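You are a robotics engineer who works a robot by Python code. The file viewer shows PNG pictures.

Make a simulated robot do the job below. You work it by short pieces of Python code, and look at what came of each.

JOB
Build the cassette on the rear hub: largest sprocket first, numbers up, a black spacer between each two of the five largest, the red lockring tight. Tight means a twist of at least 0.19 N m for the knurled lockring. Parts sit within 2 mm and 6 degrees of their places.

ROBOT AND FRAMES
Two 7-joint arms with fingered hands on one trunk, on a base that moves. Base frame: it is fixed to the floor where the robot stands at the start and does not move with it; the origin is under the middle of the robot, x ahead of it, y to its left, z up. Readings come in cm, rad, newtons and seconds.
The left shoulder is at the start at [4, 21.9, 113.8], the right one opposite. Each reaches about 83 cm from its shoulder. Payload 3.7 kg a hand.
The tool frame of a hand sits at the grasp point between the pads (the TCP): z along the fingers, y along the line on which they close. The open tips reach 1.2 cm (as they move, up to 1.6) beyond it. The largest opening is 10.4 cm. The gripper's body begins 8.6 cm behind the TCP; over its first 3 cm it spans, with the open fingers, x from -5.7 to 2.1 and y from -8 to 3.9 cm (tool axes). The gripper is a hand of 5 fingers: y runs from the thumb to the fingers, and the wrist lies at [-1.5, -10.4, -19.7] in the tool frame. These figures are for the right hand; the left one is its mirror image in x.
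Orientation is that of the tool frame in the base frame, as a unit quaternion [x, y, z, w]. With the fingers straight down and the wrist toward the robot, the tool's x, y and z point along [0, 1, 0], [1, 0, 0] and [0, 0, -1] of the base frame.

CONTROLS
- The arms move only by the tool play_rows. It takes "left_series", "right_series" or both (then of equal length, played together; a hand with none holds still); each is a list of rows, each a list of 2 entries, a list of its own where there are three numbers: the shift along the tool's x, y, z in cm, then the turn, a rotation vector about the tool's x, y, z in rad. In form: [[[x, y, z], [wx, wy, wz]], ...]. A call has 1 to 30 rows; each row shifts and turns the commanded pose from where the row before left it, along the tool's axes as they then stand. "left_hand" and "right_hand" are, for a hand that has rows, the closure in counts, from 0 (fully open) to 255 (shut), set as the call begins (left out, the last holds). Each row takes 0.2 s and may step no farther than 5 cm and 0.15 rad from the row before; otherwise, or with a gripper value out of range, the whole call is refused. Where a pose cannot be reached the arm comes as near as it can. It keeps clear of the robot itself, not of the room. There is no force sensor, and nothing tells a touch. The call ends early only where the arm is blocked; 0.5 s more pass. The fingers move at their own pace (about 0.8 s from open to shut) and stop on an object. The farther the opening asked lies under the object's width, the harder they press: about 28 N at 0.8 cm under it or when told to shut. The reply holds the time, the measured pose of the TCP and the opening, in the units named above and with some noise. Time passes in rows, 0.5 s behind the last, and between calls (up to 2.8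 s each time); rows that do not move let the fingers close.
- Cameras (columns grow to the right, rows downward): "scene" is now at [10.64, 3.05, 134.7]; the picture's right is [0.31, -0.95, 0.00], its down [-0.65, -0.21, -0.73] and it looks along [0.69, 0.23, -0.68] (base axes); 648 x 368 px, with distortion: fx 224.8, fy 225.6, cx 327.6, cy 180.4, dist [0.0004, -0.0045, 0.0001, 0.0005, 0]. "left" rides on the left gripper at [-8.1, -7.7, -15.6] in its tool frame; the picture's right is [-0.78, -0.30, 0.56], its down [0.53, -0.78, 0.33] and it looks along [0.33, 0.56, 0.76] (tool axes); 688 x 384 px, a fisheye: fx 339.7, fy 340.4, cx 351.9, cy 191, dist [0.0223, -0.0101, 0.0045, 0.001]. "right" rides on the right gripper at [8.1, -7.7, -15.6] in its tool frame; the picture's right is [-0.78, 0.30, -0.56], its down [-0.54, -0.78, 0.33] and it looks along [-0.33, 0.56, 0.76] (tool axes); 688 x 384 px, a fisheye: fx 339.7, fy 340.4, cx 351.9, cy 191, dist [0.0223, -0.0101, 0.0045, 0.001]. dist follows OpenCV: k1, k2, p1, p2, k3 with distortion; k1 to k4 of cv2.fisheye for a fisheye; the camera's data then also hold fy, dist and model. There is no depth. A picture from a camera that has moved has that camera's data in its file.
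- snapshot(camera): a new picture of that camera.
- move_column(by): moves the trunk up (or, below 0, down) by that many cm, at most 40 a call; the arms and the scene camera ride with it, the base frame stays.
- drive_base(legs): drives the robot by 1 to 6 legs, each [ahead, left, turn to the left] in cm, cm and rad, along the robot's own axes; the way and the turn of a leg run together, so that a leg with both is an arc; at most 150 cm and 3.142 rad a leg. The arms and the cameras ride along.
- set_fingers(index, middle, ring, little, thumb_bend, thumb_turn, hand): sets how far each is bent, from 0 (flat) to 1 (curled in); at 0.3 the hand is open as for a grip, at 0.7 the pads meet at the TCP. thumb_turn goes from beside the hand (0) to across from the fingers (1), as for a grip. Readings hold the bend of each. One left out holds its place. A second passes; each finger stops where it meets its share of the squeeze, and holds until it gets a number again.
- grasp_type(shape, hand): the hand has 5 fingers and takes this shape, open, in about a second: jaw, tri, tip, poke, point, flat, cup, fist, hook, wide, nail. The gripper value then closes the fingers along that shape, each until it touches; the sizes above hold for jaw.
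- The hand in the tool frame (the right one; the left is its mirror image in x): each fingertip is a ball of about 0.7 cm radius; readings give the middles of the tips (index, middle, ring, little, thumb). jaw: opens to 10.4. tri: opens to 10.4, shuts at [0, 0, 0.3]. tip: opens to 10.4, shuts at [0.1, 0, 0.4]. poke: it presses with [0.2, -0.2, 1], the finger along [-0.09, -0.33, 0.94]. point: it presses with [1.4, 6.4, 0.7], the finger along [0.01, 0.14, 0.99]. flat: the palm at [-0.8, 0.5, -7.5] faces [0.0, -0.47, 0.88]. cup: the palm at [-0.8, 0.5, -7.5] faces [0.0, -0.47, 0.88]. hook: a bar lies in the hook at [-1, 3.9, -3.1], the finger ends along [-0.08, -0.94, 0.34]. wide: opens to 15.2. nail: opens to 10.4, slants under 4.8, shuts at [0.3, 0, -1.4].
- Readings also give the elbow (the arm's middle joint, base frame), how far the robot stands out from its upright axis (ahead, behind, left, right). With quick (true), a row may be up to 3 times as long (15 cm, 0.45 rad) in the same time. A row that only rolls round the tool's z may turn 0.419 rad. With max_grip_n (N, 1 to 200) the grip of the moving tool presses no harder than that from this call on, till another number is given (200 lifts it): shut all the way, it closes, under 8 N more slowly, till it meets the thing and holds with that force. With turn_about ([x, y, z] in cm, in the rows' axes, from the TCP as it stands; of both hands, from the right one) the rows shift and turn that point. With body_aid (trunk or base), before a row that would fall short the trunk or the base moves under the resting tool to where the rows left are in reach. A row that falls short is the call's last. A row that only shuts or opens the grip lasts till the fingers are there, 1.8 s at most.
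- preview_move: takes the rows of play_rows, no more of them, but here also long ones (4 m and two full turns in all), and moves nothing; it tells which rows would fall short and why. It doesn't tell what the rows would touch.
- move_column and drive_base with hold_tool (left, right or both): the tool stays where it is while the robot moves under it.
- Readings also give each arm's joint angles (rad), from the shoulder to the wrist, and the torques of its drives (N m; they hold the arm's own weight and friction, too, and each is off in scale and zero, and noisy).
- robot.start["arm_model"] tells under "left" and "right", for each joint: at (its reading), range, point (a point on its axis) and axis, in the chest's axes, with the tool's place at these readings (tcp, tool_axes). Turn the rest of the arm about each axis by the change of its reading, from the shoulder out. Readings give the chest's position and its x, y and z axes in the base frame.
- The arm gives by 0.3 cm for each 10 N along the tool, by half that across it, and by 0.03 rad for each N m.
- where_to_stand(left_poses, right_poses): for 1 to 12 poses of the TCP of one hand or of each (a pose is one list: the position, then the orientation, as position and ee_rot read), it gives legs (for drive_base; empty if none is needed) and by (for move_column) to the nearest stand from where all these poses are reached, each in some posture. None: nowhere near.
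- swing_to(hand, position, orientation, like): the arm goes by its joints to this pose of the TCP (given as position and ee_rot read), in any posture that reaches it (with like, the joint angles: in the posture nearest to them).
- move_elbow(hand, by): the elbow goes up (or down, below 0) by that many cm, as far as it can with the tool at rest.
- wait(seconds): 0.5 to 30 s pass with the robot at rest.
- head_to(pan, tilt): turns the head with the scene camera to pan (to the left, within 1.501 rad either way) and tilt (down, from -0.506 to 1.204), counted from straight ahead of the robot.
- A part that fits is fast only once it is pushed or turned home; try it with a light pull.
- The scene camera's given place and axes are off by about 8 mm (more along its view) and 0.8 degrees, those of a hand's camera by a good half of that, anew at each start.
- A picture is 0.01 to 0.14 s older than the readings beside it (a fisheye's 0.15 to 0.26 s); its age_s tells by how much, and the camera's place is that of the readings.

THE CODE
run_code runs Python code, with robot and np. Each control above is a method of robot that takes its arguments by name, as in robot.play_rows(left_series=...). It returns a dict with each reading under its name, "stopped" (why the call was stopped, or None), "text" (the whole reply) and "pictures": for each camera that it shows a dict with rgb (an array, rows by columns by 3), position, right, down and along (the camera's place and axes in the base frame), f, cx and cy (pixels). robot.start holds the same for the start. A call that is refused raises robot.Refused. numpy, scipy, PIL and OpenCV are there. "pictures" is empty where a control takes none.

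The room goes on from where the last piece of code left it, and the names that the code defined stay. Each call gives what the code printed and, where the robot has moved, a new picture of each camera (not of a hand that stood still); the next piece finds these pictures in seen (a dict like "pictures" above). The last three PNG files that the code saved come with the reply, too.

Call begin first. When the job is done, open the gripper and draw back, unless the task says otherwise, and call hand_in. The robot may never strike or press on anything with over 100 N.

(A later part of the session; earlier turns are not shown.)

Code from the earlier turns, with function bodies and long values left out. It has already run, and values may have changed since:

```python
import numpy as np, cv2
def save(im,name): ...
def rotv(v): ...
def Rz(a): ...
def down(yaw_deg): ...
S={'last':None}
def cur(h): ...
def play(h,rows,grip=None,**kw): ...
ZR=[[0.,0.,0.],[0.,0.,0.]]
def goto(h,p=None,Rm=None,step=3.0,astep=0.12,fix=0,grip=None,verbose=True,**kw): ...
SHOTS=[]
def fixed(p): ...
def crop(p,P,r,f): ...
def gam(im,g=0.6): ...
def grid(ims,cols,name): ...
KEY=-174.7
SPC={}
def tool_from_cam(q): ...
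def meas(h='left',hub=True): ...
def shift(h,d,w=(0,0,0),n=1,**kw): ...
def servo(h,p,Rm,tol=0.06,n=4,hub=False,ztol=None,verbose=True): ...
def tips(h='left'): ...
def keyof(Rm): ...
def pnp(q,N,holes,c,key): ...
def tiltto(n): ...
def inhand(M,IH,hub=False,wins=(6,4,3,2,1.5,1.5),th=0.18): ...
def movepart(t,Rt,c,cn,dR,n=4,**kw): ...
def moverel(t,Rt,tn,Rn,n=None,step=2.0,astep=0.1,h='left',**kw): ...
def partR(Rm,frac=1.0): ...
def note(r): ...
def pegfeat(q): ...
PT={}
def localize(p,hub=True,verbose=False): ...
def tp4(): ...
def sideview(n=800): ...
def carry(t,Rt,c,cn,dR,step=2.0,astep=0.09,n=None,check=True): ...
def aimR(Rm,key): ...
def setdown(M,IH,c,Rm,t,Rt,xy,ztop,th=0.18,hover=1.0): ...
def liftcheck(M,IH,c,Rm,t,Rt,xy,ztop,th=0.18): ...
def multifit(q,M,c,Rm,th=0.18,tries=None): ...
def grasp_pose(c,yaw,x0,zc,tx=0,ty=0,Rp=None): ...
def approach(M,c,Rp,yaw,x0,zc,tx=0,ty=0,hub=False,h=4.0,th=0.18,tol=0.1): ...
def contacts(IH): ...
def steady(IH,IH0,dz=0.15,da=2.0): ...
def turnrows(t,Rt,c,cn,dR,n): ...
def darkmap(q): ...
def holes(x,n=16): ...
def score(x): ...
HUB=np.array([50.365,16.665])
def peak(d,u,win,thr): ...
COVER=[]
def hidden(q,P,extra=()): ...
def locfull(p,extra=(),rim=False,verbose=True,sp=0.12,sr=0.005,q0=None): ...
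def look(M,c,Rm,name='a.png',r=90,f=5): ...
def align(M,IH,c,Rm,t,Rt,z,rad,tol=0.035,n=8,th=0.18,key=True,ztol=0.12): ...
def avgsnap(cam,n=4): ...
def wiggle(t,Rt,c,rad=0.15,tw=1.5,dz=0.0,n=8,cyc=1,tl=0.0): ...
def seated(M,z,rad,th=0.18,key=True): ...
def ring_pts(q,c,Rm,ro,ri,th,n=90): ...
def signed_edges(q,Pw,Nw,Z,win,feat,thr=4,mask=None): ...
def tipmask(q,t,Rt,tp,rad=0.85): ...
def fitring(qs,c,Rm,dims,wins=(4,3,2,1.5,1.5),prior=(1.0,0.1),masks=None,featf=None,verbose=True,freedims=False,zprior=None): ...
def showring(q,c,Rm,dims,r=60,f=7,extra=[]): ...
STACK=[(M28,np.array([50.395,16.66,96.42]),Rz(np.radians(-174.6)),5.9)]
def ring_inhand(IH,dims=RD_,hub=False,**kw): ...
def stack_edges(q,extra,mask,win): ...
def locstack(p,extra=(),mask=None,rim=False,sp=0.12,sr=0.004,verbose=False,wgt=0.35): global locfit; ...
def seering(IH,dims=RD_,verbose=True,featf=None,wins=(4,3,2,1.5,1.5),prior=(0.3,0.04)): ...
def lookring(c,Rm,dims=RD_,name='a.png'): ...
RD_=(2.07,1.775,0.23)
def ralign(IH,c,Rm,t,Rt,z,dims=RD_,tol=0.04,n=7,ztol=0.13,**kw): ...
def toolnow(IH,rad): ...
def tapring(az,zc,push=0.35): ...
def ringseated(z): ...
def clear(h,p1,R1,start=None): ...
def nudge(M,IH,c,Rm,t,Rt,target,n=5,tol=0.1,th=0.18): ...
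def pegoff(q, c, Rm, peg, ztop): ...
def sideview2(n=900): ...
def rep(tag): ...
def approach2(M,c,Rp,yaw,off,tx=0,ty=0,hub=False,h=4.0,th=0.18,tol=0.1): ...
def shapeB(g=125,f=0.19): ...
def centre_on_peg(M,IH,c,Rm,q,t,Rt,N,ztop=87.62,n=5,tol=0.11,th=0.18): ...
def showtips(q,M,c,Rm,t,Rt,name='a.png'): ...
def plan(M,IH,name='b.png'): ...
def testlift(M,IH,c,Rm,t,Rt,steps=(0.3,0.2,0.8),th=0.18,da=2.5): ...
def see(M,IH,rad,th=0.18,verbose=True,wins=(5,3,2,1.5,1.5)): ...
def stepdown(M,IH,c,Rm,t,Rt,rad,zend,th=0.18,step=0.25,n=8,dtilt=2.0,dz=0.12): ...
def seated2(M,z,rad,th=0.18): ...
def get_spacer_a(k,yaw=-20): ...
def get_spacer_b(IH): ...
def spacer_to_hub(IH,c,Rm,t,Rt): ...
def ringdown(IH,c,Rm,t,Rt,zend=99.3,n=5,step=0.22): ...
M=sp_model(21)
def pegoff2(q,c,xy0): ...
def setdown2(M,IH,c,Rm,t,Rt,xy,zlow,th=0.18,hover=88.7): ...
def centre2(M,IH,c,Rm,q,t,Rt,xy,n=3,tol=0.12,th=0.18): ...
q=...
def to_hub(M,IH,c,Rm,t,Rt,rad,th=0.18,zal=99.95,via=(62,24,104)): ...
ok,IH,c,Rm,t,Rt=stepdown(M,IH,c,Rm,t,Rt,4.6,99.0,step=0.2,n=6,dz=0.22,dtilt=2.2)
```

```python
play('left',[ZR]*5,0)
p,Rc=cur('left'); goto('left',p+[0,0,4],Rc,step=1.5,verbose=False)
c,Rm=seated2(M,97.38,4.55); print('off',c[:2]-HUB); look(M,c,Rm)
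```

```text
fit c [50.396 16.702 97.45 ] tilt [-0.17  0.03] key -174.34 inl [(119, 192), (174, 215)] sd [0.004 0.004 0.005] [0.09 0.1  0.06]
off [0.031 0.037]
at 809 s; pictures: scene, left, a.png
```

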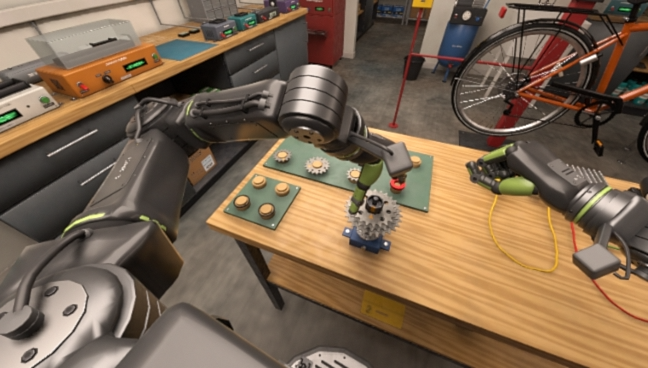

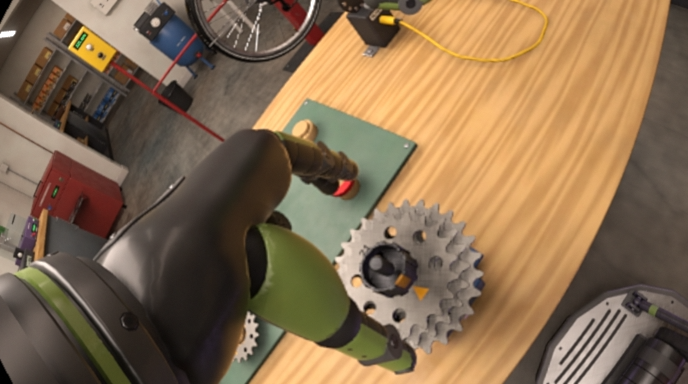

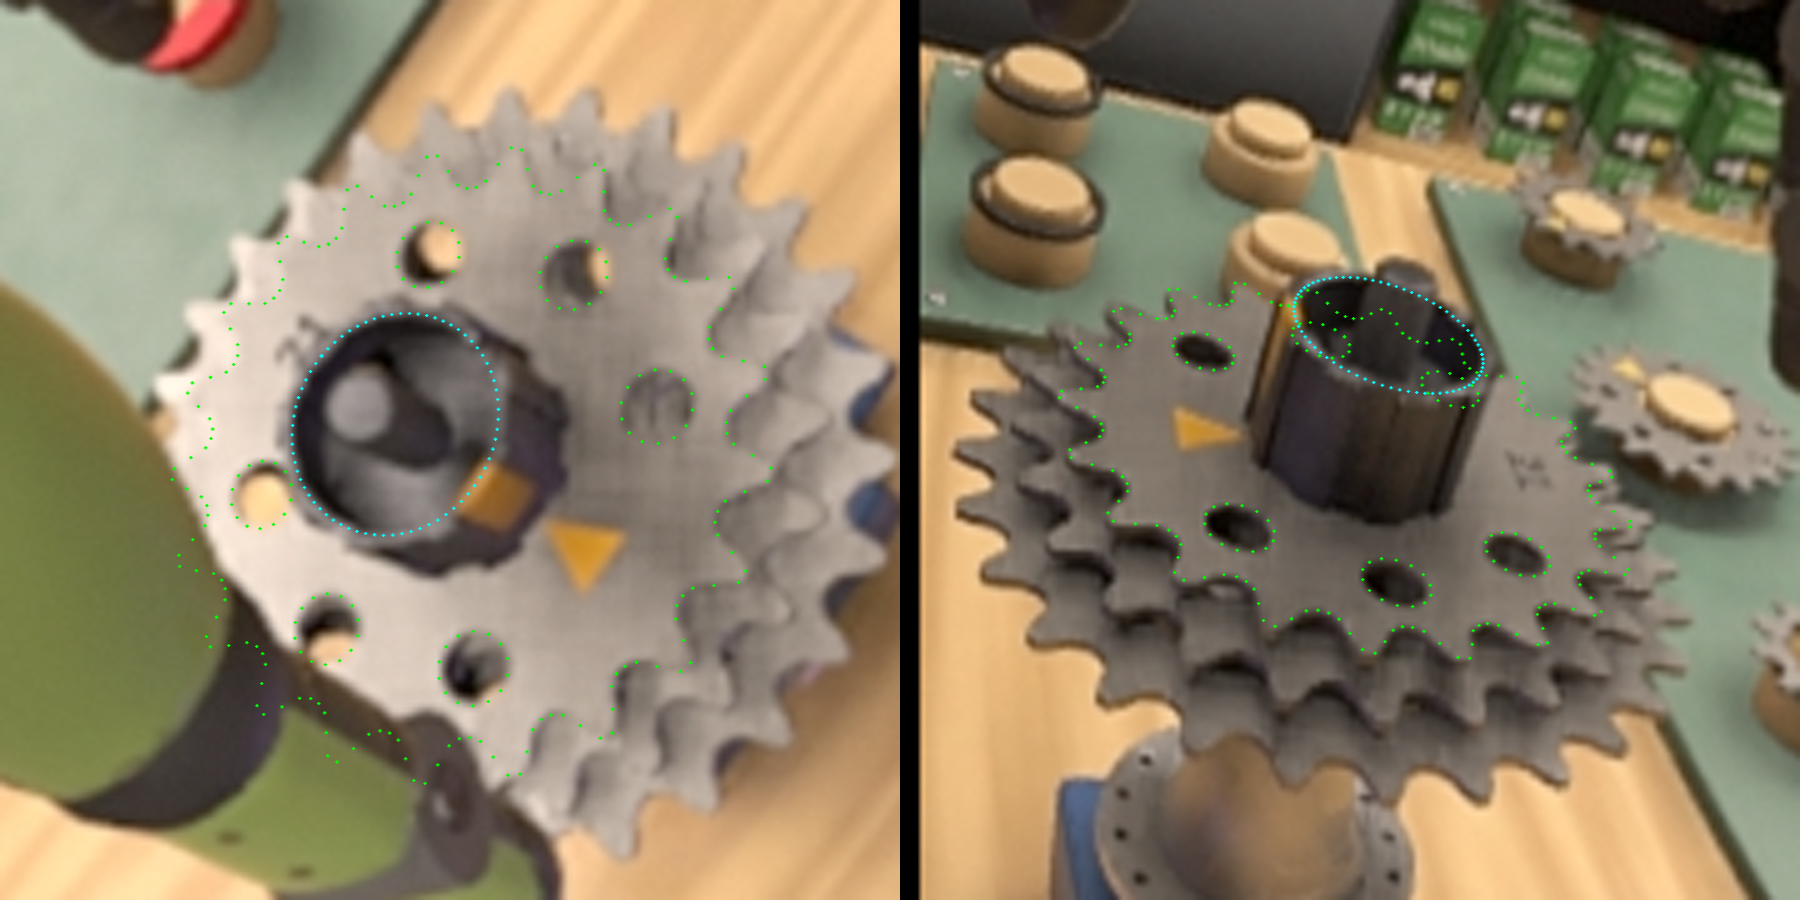

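```python
STACK.append((M,np.r_[HUB+[0.025,0.025],97.43],Rz(np.radians(-174.4)),4.6)); COVER.append((np.r_[HUB,97.43],4.6))
IH,c,Rm,q,t,Rt=get_spacer_a('s3'); print(S['last']['left_joint angles'])
```

```text
left at [ 53.43  30.92 104.23] err [ 0.43 -0.08  0.23] [ 0.003 -0.    -0.004] q [ 1.417  1.175 -0.974  2.225  1.395 -1.463  0.663] w 5.49
left at [44.27 49.27 93.01] err [-0.632  0.036  0.01 ] [ 0.002 -0.003  0.005] q [ 1.155  1.953 -1.293  2.218  1.679 -0.745 -0.094] w 5.5
servo 2 at [44.975 49.25  90.471] err [ 0.074  0.016 -0.029] [ 0.    -0.001 -0.004]
ring c [44.851 49.295 87.75 ] tilt [ 0.2 -0.3] inl [(147, 180)] sd [0.009 0.006 0.017] [0.27 0.22] 
ring moved [-0.05   0.061 -0.   ]
servo 2 at [44.768 49.333 88.681] err [-0.083  0.037  0.081] [ 0.001 -0.003  0.004]
servo 3 at [44.807 49.348 87.837] err [-0.044  0.053 -0.063] [0.005 0.004 0.003]
ring c [44.904 49.307 87.716] tilt [-0.1  0.4] inl [(106, 177)] sd [0.01  0.006 0.017] [0.26 0.26] 
  in hand [-0.005  0.106  0.119] tilt [ 0.5 -0.5] w 5.5 [[-0.9, 3.5, 0.34], [0.9, 3.51, 0.24], [-0.05, -3.53, 0.26]]
[1.075, 1.892, -1.405, 2.185, 1.545, -0.592, -0.052]
at 822 s; pictures: scene, left, a.png
```

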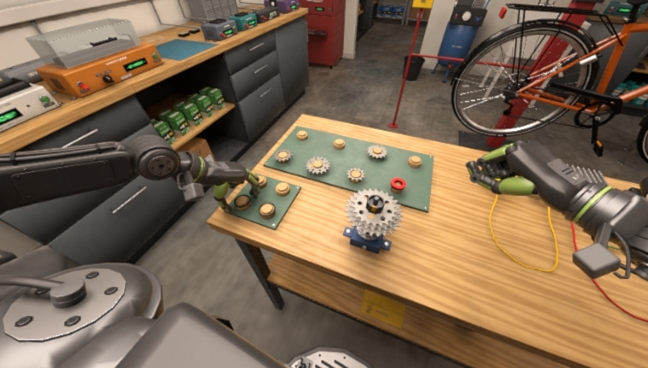

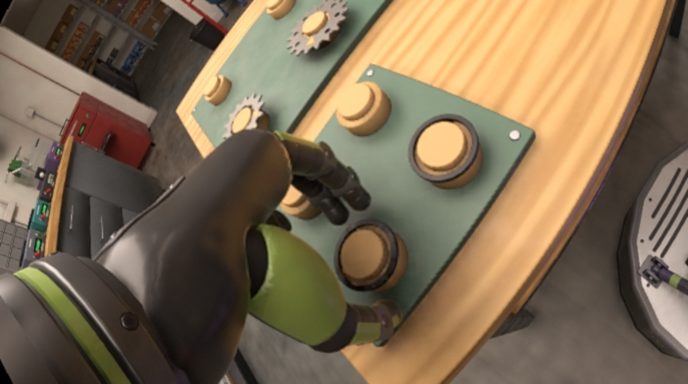

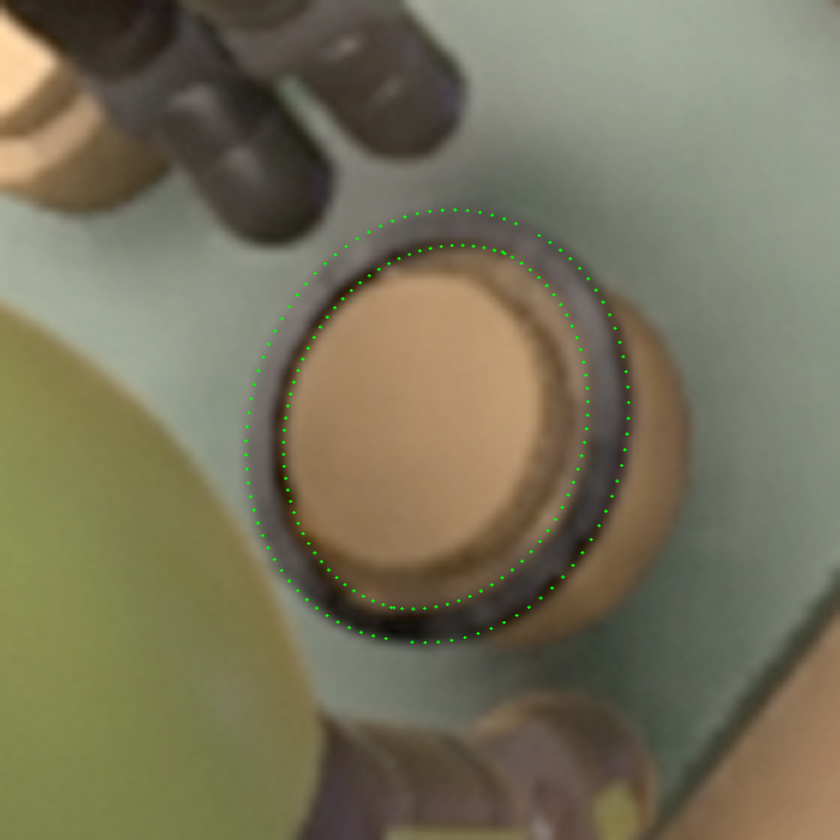

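```python
IH,c,Rm,q,t,Rt=get_spacer_b(IH)
```

```text
ring c [45.191 49.404 87.727] tilt [-0.8  0.7] inl [(48, 85)] sd [0.011 0.007 0.019] [0.4  0.46] 
  in hand [0.206 0.331 0.122] tilt [ 0.7 -1.3] w 3.13 [[-0.84, 2.4, 0.47], [0.87, 2.38, 0.43], [0.0, -2.54, 0.35]]
ring c [45.386 49.52  88.118] tilt [-8.6  5.6] inl [(53, 103)] sd [0.024 0.014 0.043] [0.44 0.47] 
  in hand [0.346 0.478 0.189] tilt [  2.5 -10.2] w 3.11 [[-0.88, 2.34, 0.42], [0.92, 2.26, 0.44], [0.02, -2.32, 0.31]]
ring c [45.32  49.384 89.548] tilt [-9.   7.4] inl [(5, 12)] sd [0.032 0.028 0.049] [1.93 2.08] 
  in hand [0.265 0.503 0.198] tilt [  4.1 -11.3] w 3.73 [[-0.94, 2.47, 0.47], [0.92, 2.53, 0.4], [-0.02, -2.6, 0.28]]
at 827 s; pictures: scene, left, a.png
```

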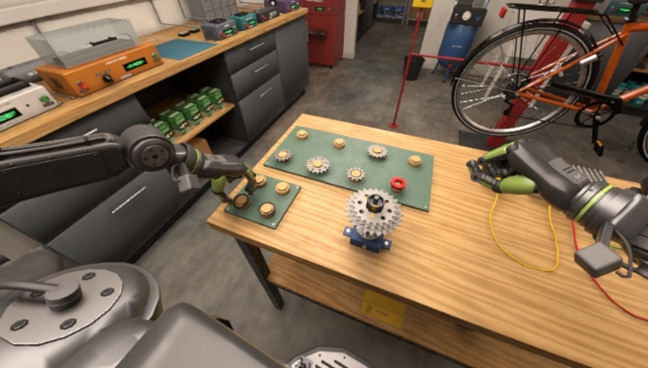

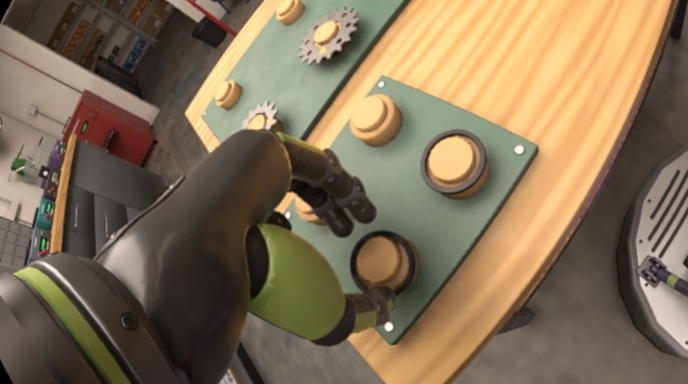

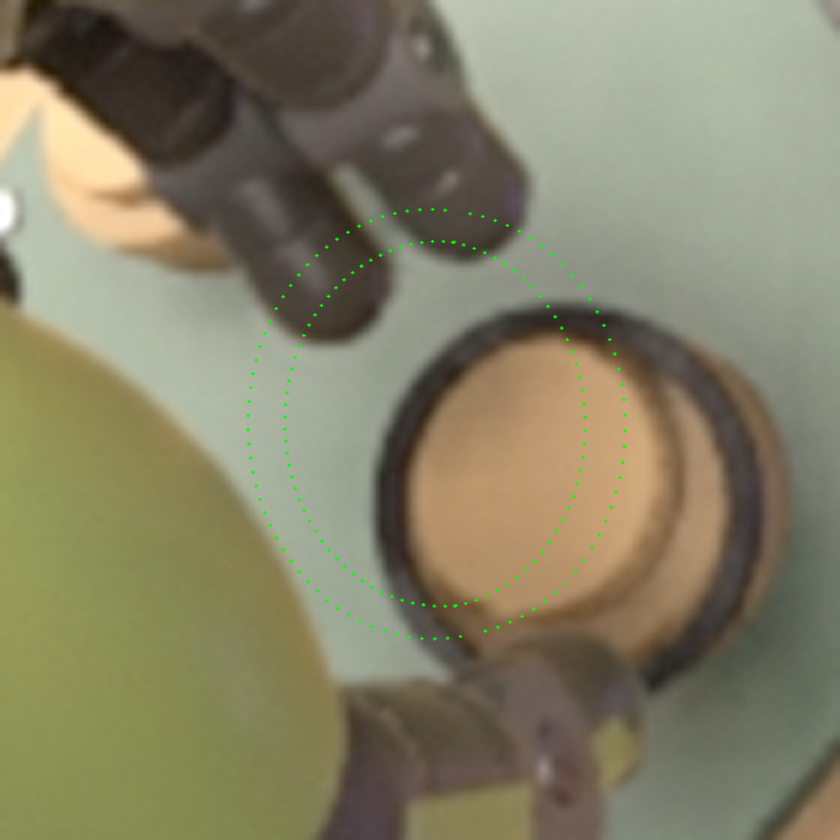

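```python
L=[p for p in SHOTS if p['cam']=='left'][-4:]
ims=[]
for p in L:
    q_=fixed(p); tt,RR=tool_from_cam(q_); im,_=crop(q_,tt,75,5); ims.append(gam(im,0.7))
grid(ims,2,'a.png')
for p in L: print(p['read']['left_position'],tool_from_cam(localize(p,False))[0])
(t,Rt),_,q=meas('left',False)
c,Rm=fitring([q],SPC['s3']['c']+[-0.2,0,0],np.eye(3),RD_,masks=[tipmask(q,t,Rt,tips())],zprior=0.1,prior=(1,0.05),wins=(6,4,3,2,1.5))
save(showring(q,c,Rm,RD_,r=70,f=6),'b.png')
```

```text
[44.86, 49.43, 87.74] [44.807 49.347 87.835]
[44.86, 49.28, 87.88] [44.81  49.322 87.85 ]
[44.87, 49.34, 88.31] [44.82  49.356 88.308]
[44.83, 49.2, 89.71] [44.758 49.303 89.749]
ring c [44.467 49.36  87.913] tilt [-11.9   1.4] inl [(124, 143)] sd [0.021 0.01  0.041] [0.44 0.51]
at 827 s; pictures: a.png, b.png
```

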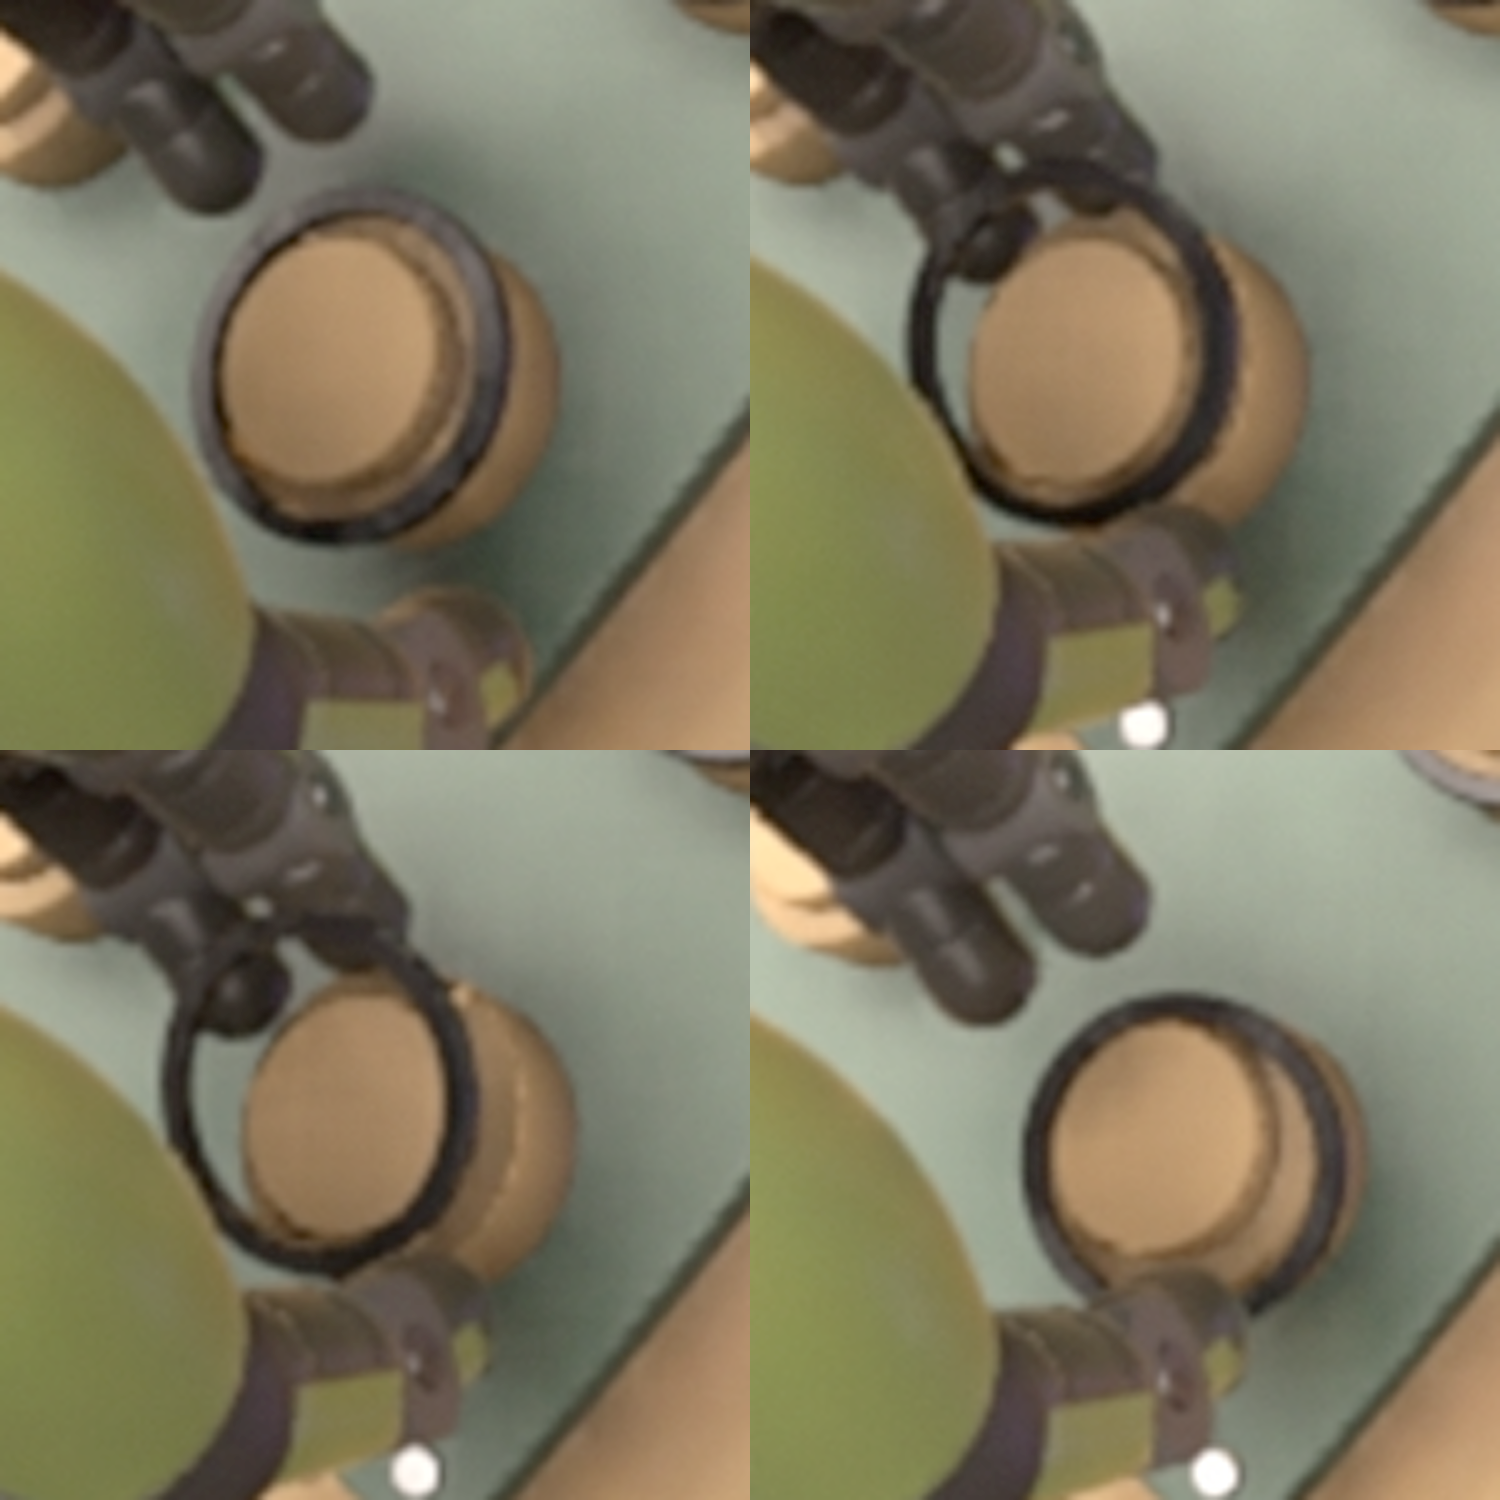

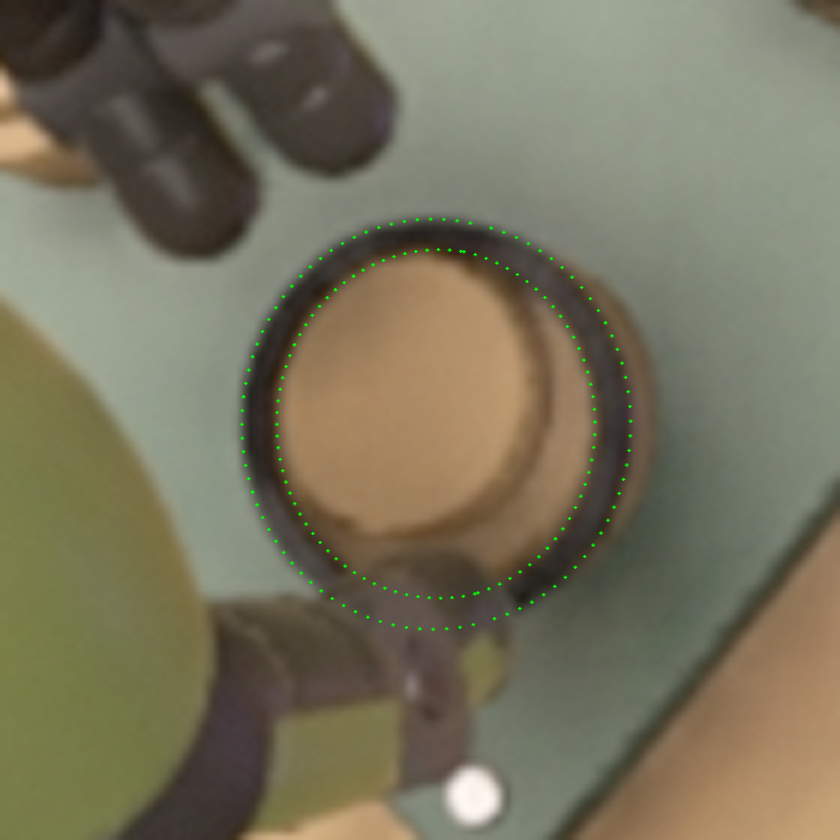

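```python
pg=SPC['s3']['peg'][:2]
play('left',[ZR]*4,112,max_grip_n=30)
t,Rt,q=servo('left',np.r_[pg+[-0.2,0.05],88.9],down(-12),0.15)
t,Rt,q=servo('left',np.r_[pg+[-0.1,0.02],87.75],down(-12),0.1,n=5)
play('left',[ZR]*6,148,max_grip_n=4); print(tips()[[0,1,4]])
play('left',[ZR]*4,116,max_grip_n=30)
(t,Rt),_,q=meas('left',False)
best=None
for c0,R0 in ((np.r_[pg-[0.1,0],87.75],np.eye(3)),(c,Rm)):
    c1,R1=fitring([q],c0,R0,RD_,masks=[tipmask(q,t,Rt,tips())],zprior=0.1,prior=(1,0.05),wins=(6,4,3,2,1.5))
    if best is None or S['inl'][0]>best[0]: best=(S['inl'][0],c1,R1)
c,Rm=best[1:]
save(showring(q,c,Rm,RD_,r=70,f=6),'a.png')
```

```text
servo 2 at [44.72  49.33  88.862] err [ 0.019 -0.035 -0.038] [ 0.003 -0.     0.001]
servo 1 at [44.823 49.413 87.827] err [0.022 0.079 0.077] [ 0.003 -0.001  0.002]
[[-0.89  2.91  0.39]
 [ 0.83  2.91  0.44]
 [-0.02 -2.92  0.25]]
ring c [44.603 49.338 87.724] tilt [-0.8  0. ] inl [(123, 163)] sd [0.015 0.011 0.029] [0.28 0.3 ] 
ring c [44.598 49.334 87.734] tilt [-0.9  0.2] inl [(125, 163)] sd [0.015 0.011 0.029] [0.28 0.3 ]
at 834 s; pictures: scene, left, a.png
```

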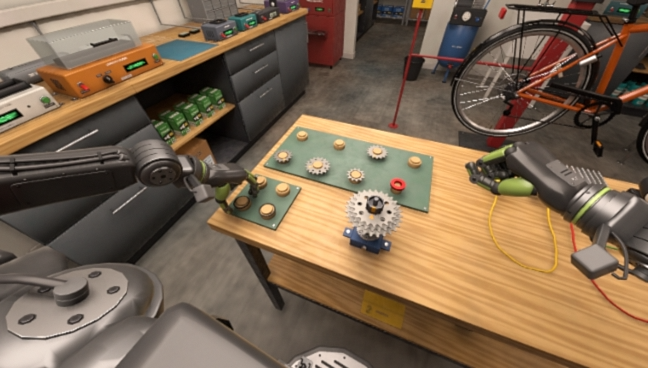

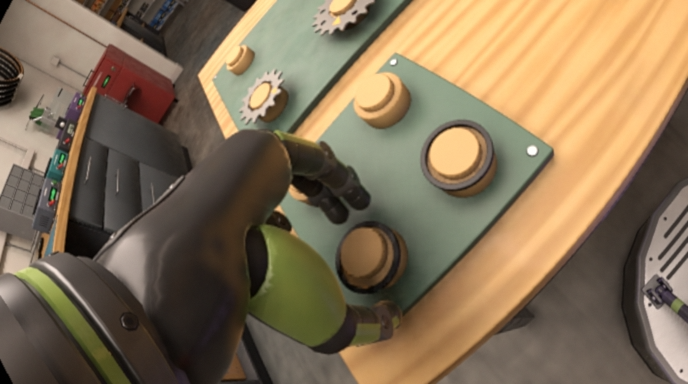

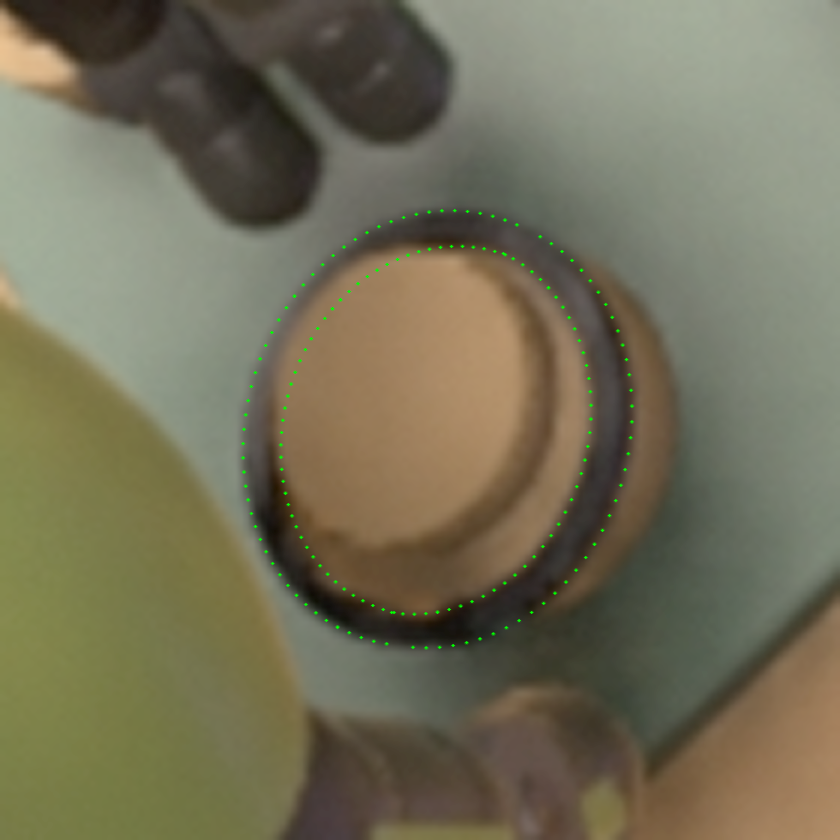

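```python
def ringfit_peg(q,t,Rt,c0):
    return fitring([q],c0,np.eye(3),RD_,masks=[tipmask(q,t,Rt,tips())],zprior=0.02,prior=(1,0.01),wins=(6,4,3,2,1.5))
t,Rt,q=servo('left',np.r_[pg+[0.15,-0.02],87.9],down(-12),0.1,n=4)
play('left',[ZR]*6,150,max_grip_n=4); play('left',[ZR]*4,116,max_grip_n=30)
(t,Rt),_,q=meas('left',False); c,Rm=ringfit_peg(q,t,Rt,np.r_[pg-[0.1,0],87.75])
Rg=down(-12)@rotv(np.radians([-1.5,0,0]))
t,Rt,q=servo('left',np.r_[c[:2],88.0],Rg,0.09,n=6,ztol=0.05)
IH=(Rt.T@(c-t),Rt.T); IH,c,Rm,q,t,Rt=ring_inhand(IH,zprior=0.02,prior=(1,0.01))
play('left',[ZR]*8,165,max_grip_n=5)
IH,c,Rm,q,t,Rt=ring_inhand(IH,zprior=0.05,prior=(1,0.04))
save(showring(q,c,Rm,RD_,r=70,f=6),'a.png')
```

```text
servo 3 at [45.108 49.257 87.919] err [ 0.057 -0.037  0.019] [ 0.002  0.001 -0.006]
ring c [45.097 49.152 87.753] tilt [-0.1 -0.4] inl [(123, 180)] sd [0.009 0.007 0.016] [0.23 0.23] 
servo 6 at [44.983 49.103 87.973] err [-0.114 -0.05  -0.027] [-0.001  0.003 -0.001]
ring c [45.122 49.194 87.735] tilt [ 1.2 -1.2] inl [(106, 179)] sd [0.01  0.007 0.017] [0.24 0.22] 
  in hand [0.119 0.107 0.236] tilt [-1.   2.7] w 5.45 [[-0.98, 3.5, 0.36], [0.97, 3.48, 0.4], [0.02, -3.57, 0.24]]
ring c [45.033 49.195 87.821] tilt [ 1.5 -1.5] inl [(88, 148)] sd [0.019 0.01  0.032] [0.31 0.3 ] 
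  in hand [ 0.018 -0.006  0.181] tilt [-1.1  3.1] w 3.54 [[-0.78, 2.61, 0.5], [0.95, 2.62, 0.43], [0.05, -2.68, 0.38]]
at 844 s; pictures: scene, left, a.png
```

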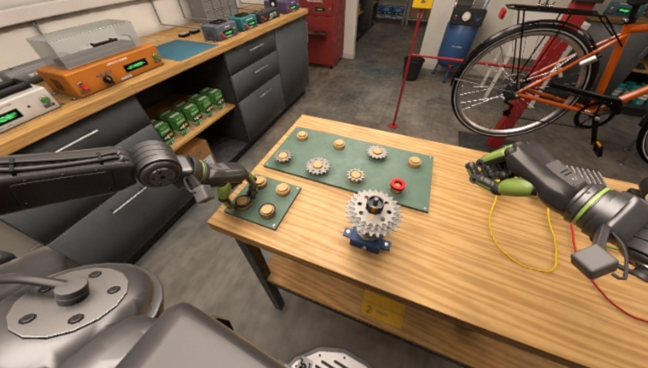

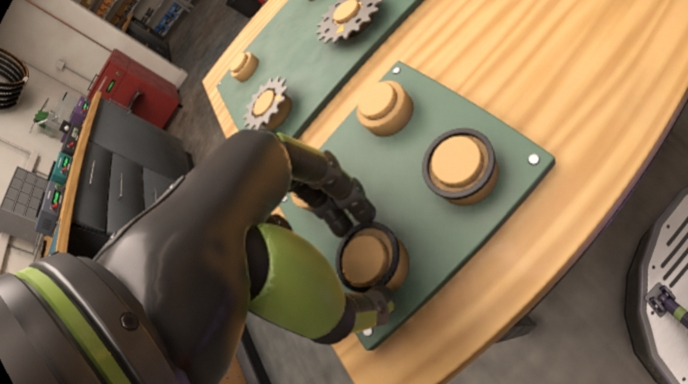

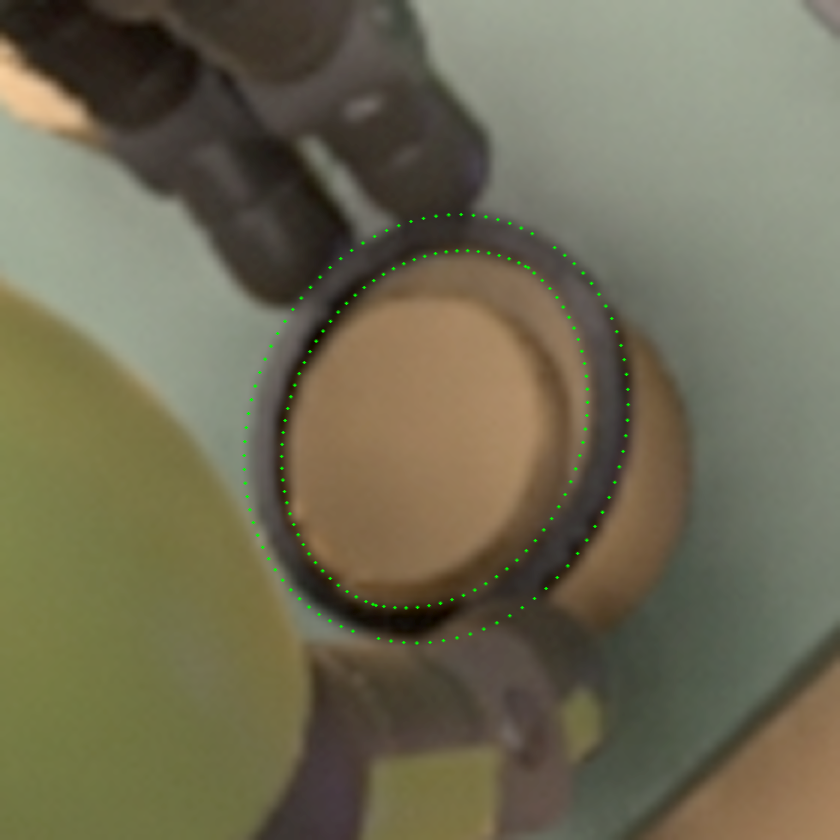

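```python
def spacer_lift(IH):
    for dz in (0.25,0.4,1.3):
        shift('left',[0,0,dz],n=2); note(robot.wait(seconds=0.5)); IH,c,Rm,q,t,Rt=ring_inhand(IH,zprior=0.05,prior=(0.3,0.04))
        if S['last']['left_width']<3.4 or S['inl'][0]<65: print('BAD GRIP'); break
    save(showring(q,c,Rm,RD_,r=70,f=6),'a.png')
    return IH,c,Rm,q,t,Rt
IH,c,Rm,q,t,Rt=spacer_lift(IH)
```

```text
ring c [45.095 49.198 88.089] tilt [-1.7  5.2] inl [(85, 135)] sd [0.017 0.01  0.029] [0.31 0.31] 
  in hand [0.036 0.03  0.283] tilt [ 4.9 -1.3] w 3.69 [[-0.89, 2.58, 0.44], [0.95, 2.62, 0.43], [0.05, -2.68, 0.38]]
ring c [45.139 49.302 88.337] tilt [-2.1  3.1] inl [(87, 143)] sd [0.017 0.011 0.029] [0.34 0.28] 
  in hand [0.085 0.084 0.373] tilt [ 2.6 -1.3] w 3.67 [[-0.89, 2.58, 0.44], [0.95, 2.62, 0.43], [0.05, -2.68, 0.38]]
ring c [45.116 49.277 89.562] tilt [-3.7  3.3] inl [(85, 146)] sd [0.018 0.012 0.031] [0.33 0.28] 
  in hand [0.082 0.069 0.403] tilt [ 2.6 -2.8] w 3.67 [[-0.89, 2.58, 0.44], [0.95, 2.62, 0.43], [0.05, -2.68, 0.38]]
at 848 s; pictures: scene, left, a.png
```

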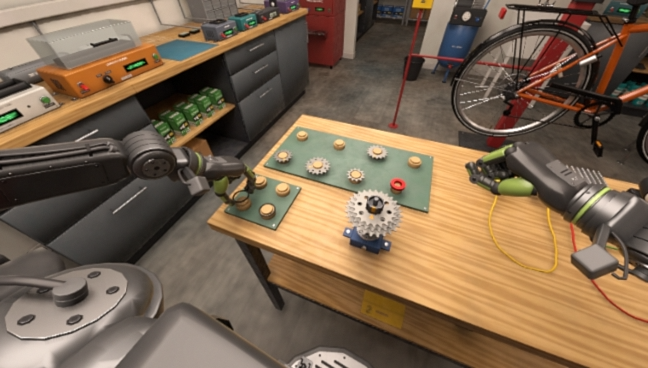

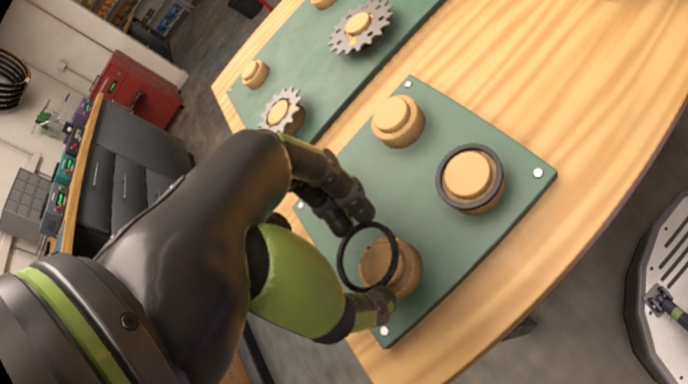

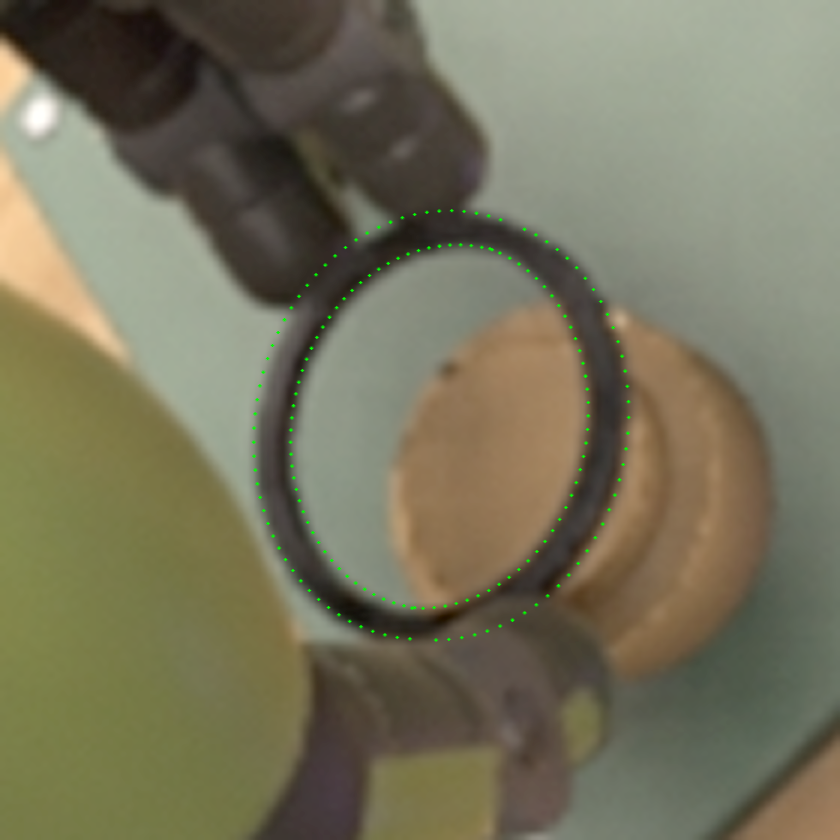

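```python
carry(t,Rt,c,np.r_[pg,88.5],partR(Rm),n=3)
for i in range(4):
    note(robot.wait(seconds=1.2)); IH,c,Rm,q,t,Rt=ring_inhand(IH,zprior=0.3,prior=(0.3,0.1))
L=[p for p in SHOTS if p['cam']=='left']
ims=[]
for p in (L[-8],L[-7],L[-6],L[-5],L[-4],L[-1]):
    q_=fixed(p); tt,RR=tool_from_cam(q_); im,_=crop(q_,tt,60,5); ims.append(gam(im,0.7))
grid(ims,3,'a.png')
```

```text
ring c [44.832 49.212 88.675] tilt [2.5 0.1] inl [(93, 146)] sd [0.02  0.017 0.04 ] [0.31 0.28] 
  in hand [ 0.02  -0.027  0.15 ] tilt [ 3.3 -0. ] w 3.67 [[-0.89, 2.58, 0.44], [0.95, 2.62, 0.43], [0.05, -2.68, 0.38]]
ring c [44.853 49.163 88.612] tilt [ 2.5 -0.6] inl [(91, 148)] sd [0.019 0.015 0.039] [0.32 0.29] 
  in hand [ 0.03  -0.011  0.182] tilt [2.5 0.2] w 3.67 [[-0.89, 2.58, 0.44], [0.95, 2.62, 0.43], [0.05, -2.68, 0.38]]
ring c [44.85  49.158 88.628] tilt [ 2.7 -0.6] inl [(87, 147)] sd [0.019 0.015 0.038] [0.31 0.28] 
  in hand [ 0.023 -0.015  0.164] tilt [2.7 0.4] w 3.67 [[-0.89, 2.58, 0.44], [0.95, 2.62, 0.43], [0.05, -2.68, 0.38]]
ring c [44.849 49.161 88.622] tilt [ 2.8 -0.7] inl [(83, 147)] sd [0.018 0.015 0.038] [0.3  0.29] 
  in hand [ 0.025 -0.014  0.169] tilt [2.6 0.4] w 3.67 [[-0.89, 2.58, 0.44], [0.95, 2.62, 0.43], [0.05, -2.68, 0.38]]
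at 854 s; pictures: scene, left, a.png
```

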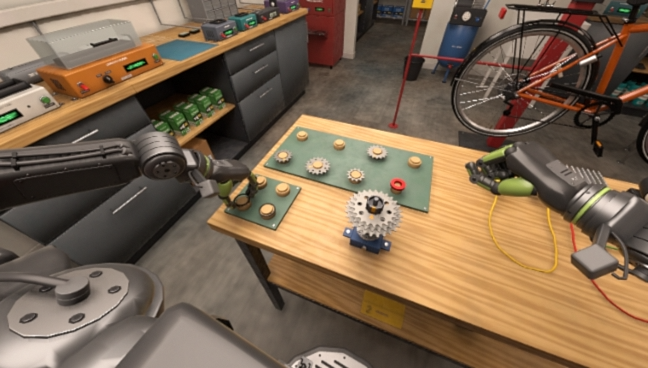

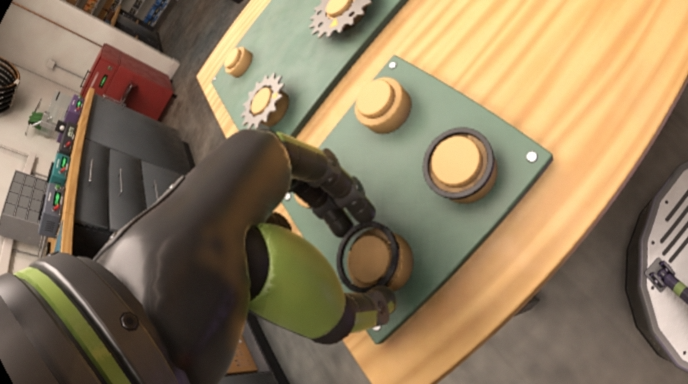

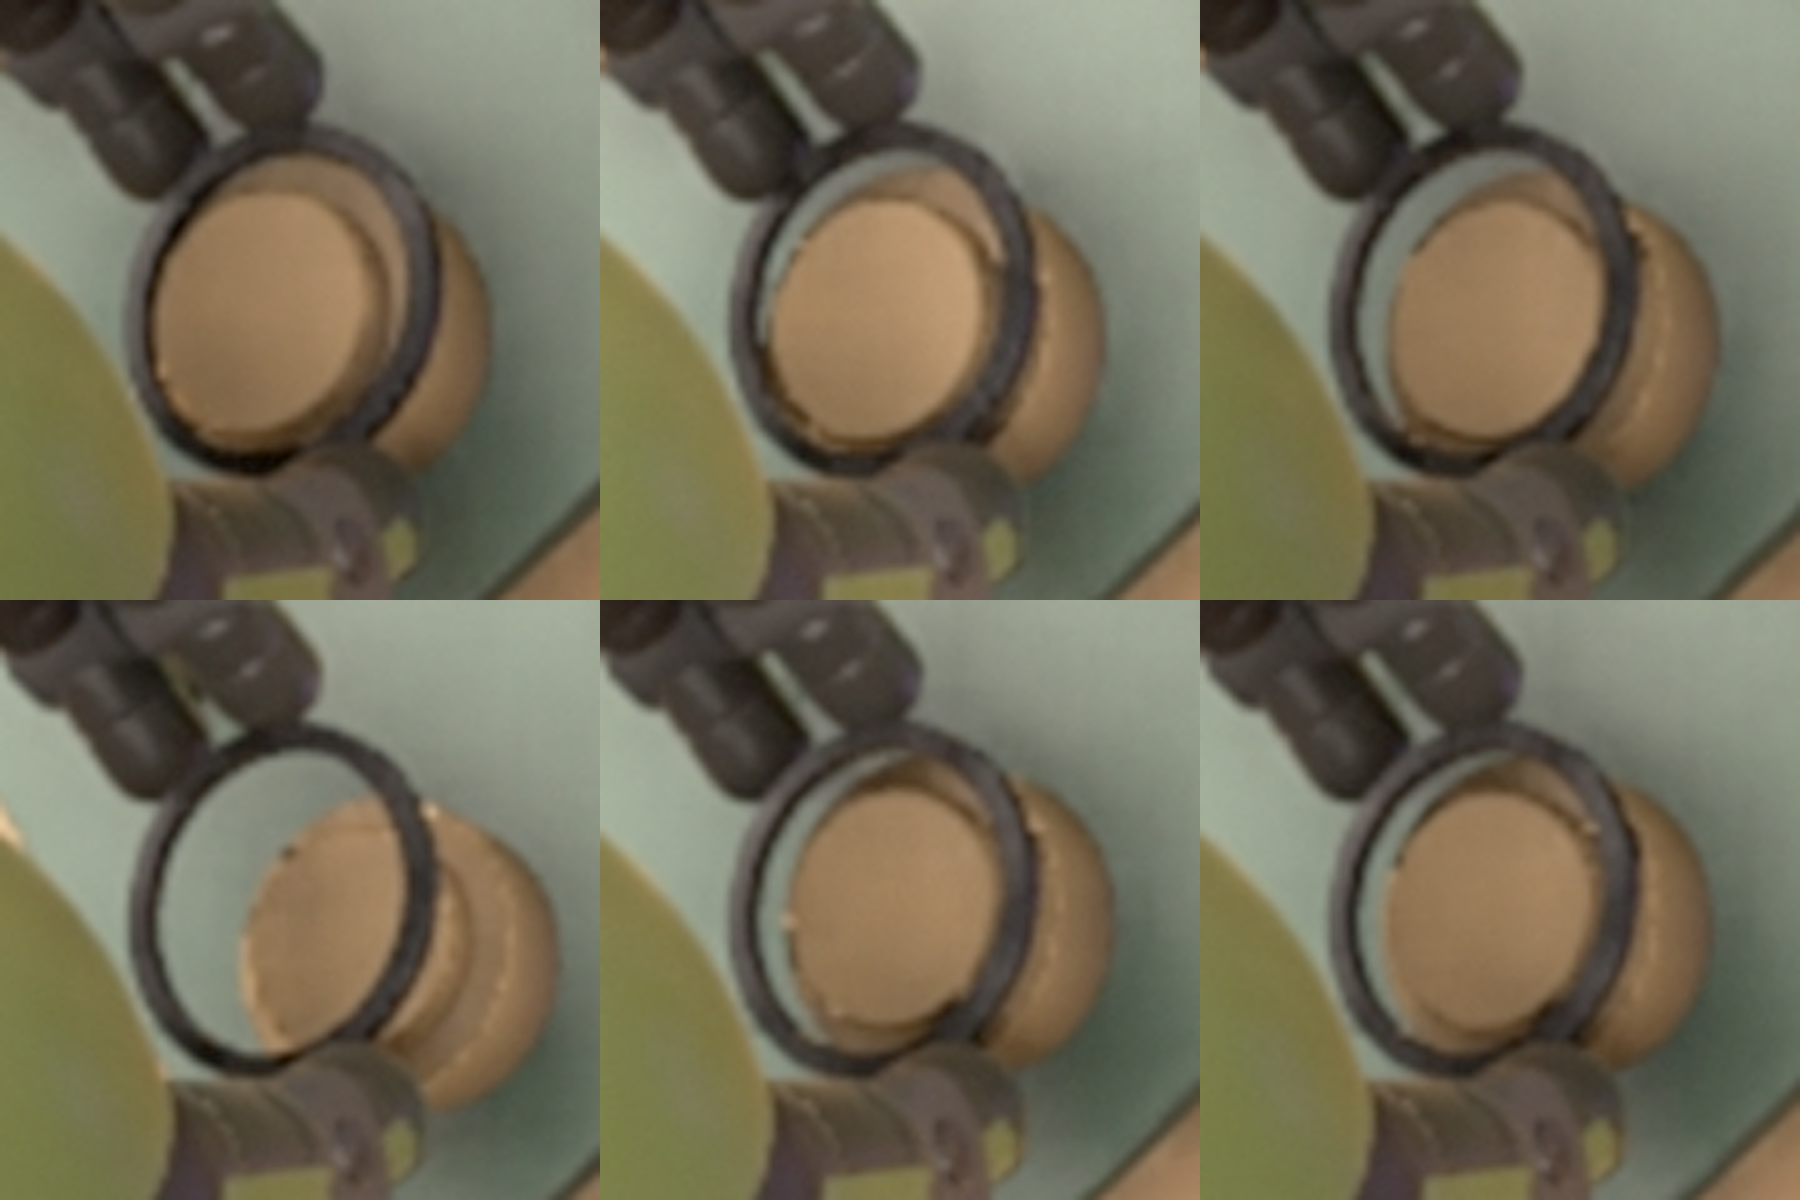

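```python
IH=(np.array([0.04,0.01,0.28]),IH[1])
IH,c,Rm,t,Rt=spacer_to_hub(IH,c,Rm,t,Rt)
```

```text
off [-0.04   0.108] z 102.50 tilt [ 2.7 -1.6] | in hand [0.08 0.04 0.27] [2.6 0.2] inl [71, 58] w 3.67
off [-0.006  0.045] z 101.49 tilt [ 1.  -0.4] | in hand [-0.03 -0.03  0.14] [3.1 0.9] inl [105, 92] w 3.67
off [0.034 0.064] z 101.14 tilt [ 1.  -0.1] | in hand [-0.01 -0.03  0.16] [3.3 1.1] inl [102, 109] w 3.67
aligned
off [-0.011 -0.074] z 100.13 tilt [ 0.1 -0.7] | in hand [-0.01 -0.02  0.18] [2.4 0.7] inl [102, 91] w 3.67
off [-0.02  -0.004] z 99.73 tilt [ 0.3 -0.4] | in hand [0.03 0.01 0.28] [2.7 0.7] inl [100, 97] w 3.67
off [-0.076  0.02 ] z 99.95 tilt [ 0.2 -0.6] | in hand [0.02 0.   0.26] [2.4 0.8] inl [106, 97] w 3.67
off [ 0.021 -0.002] z 100.02 tilt [ 0.2 -0.4] | in hand [ 0.01 -0.01  0.26] [2.6 0.7] inl [115, 106] w 3.67
aligned
at 864 s; pictures: scene, left, a.png
```

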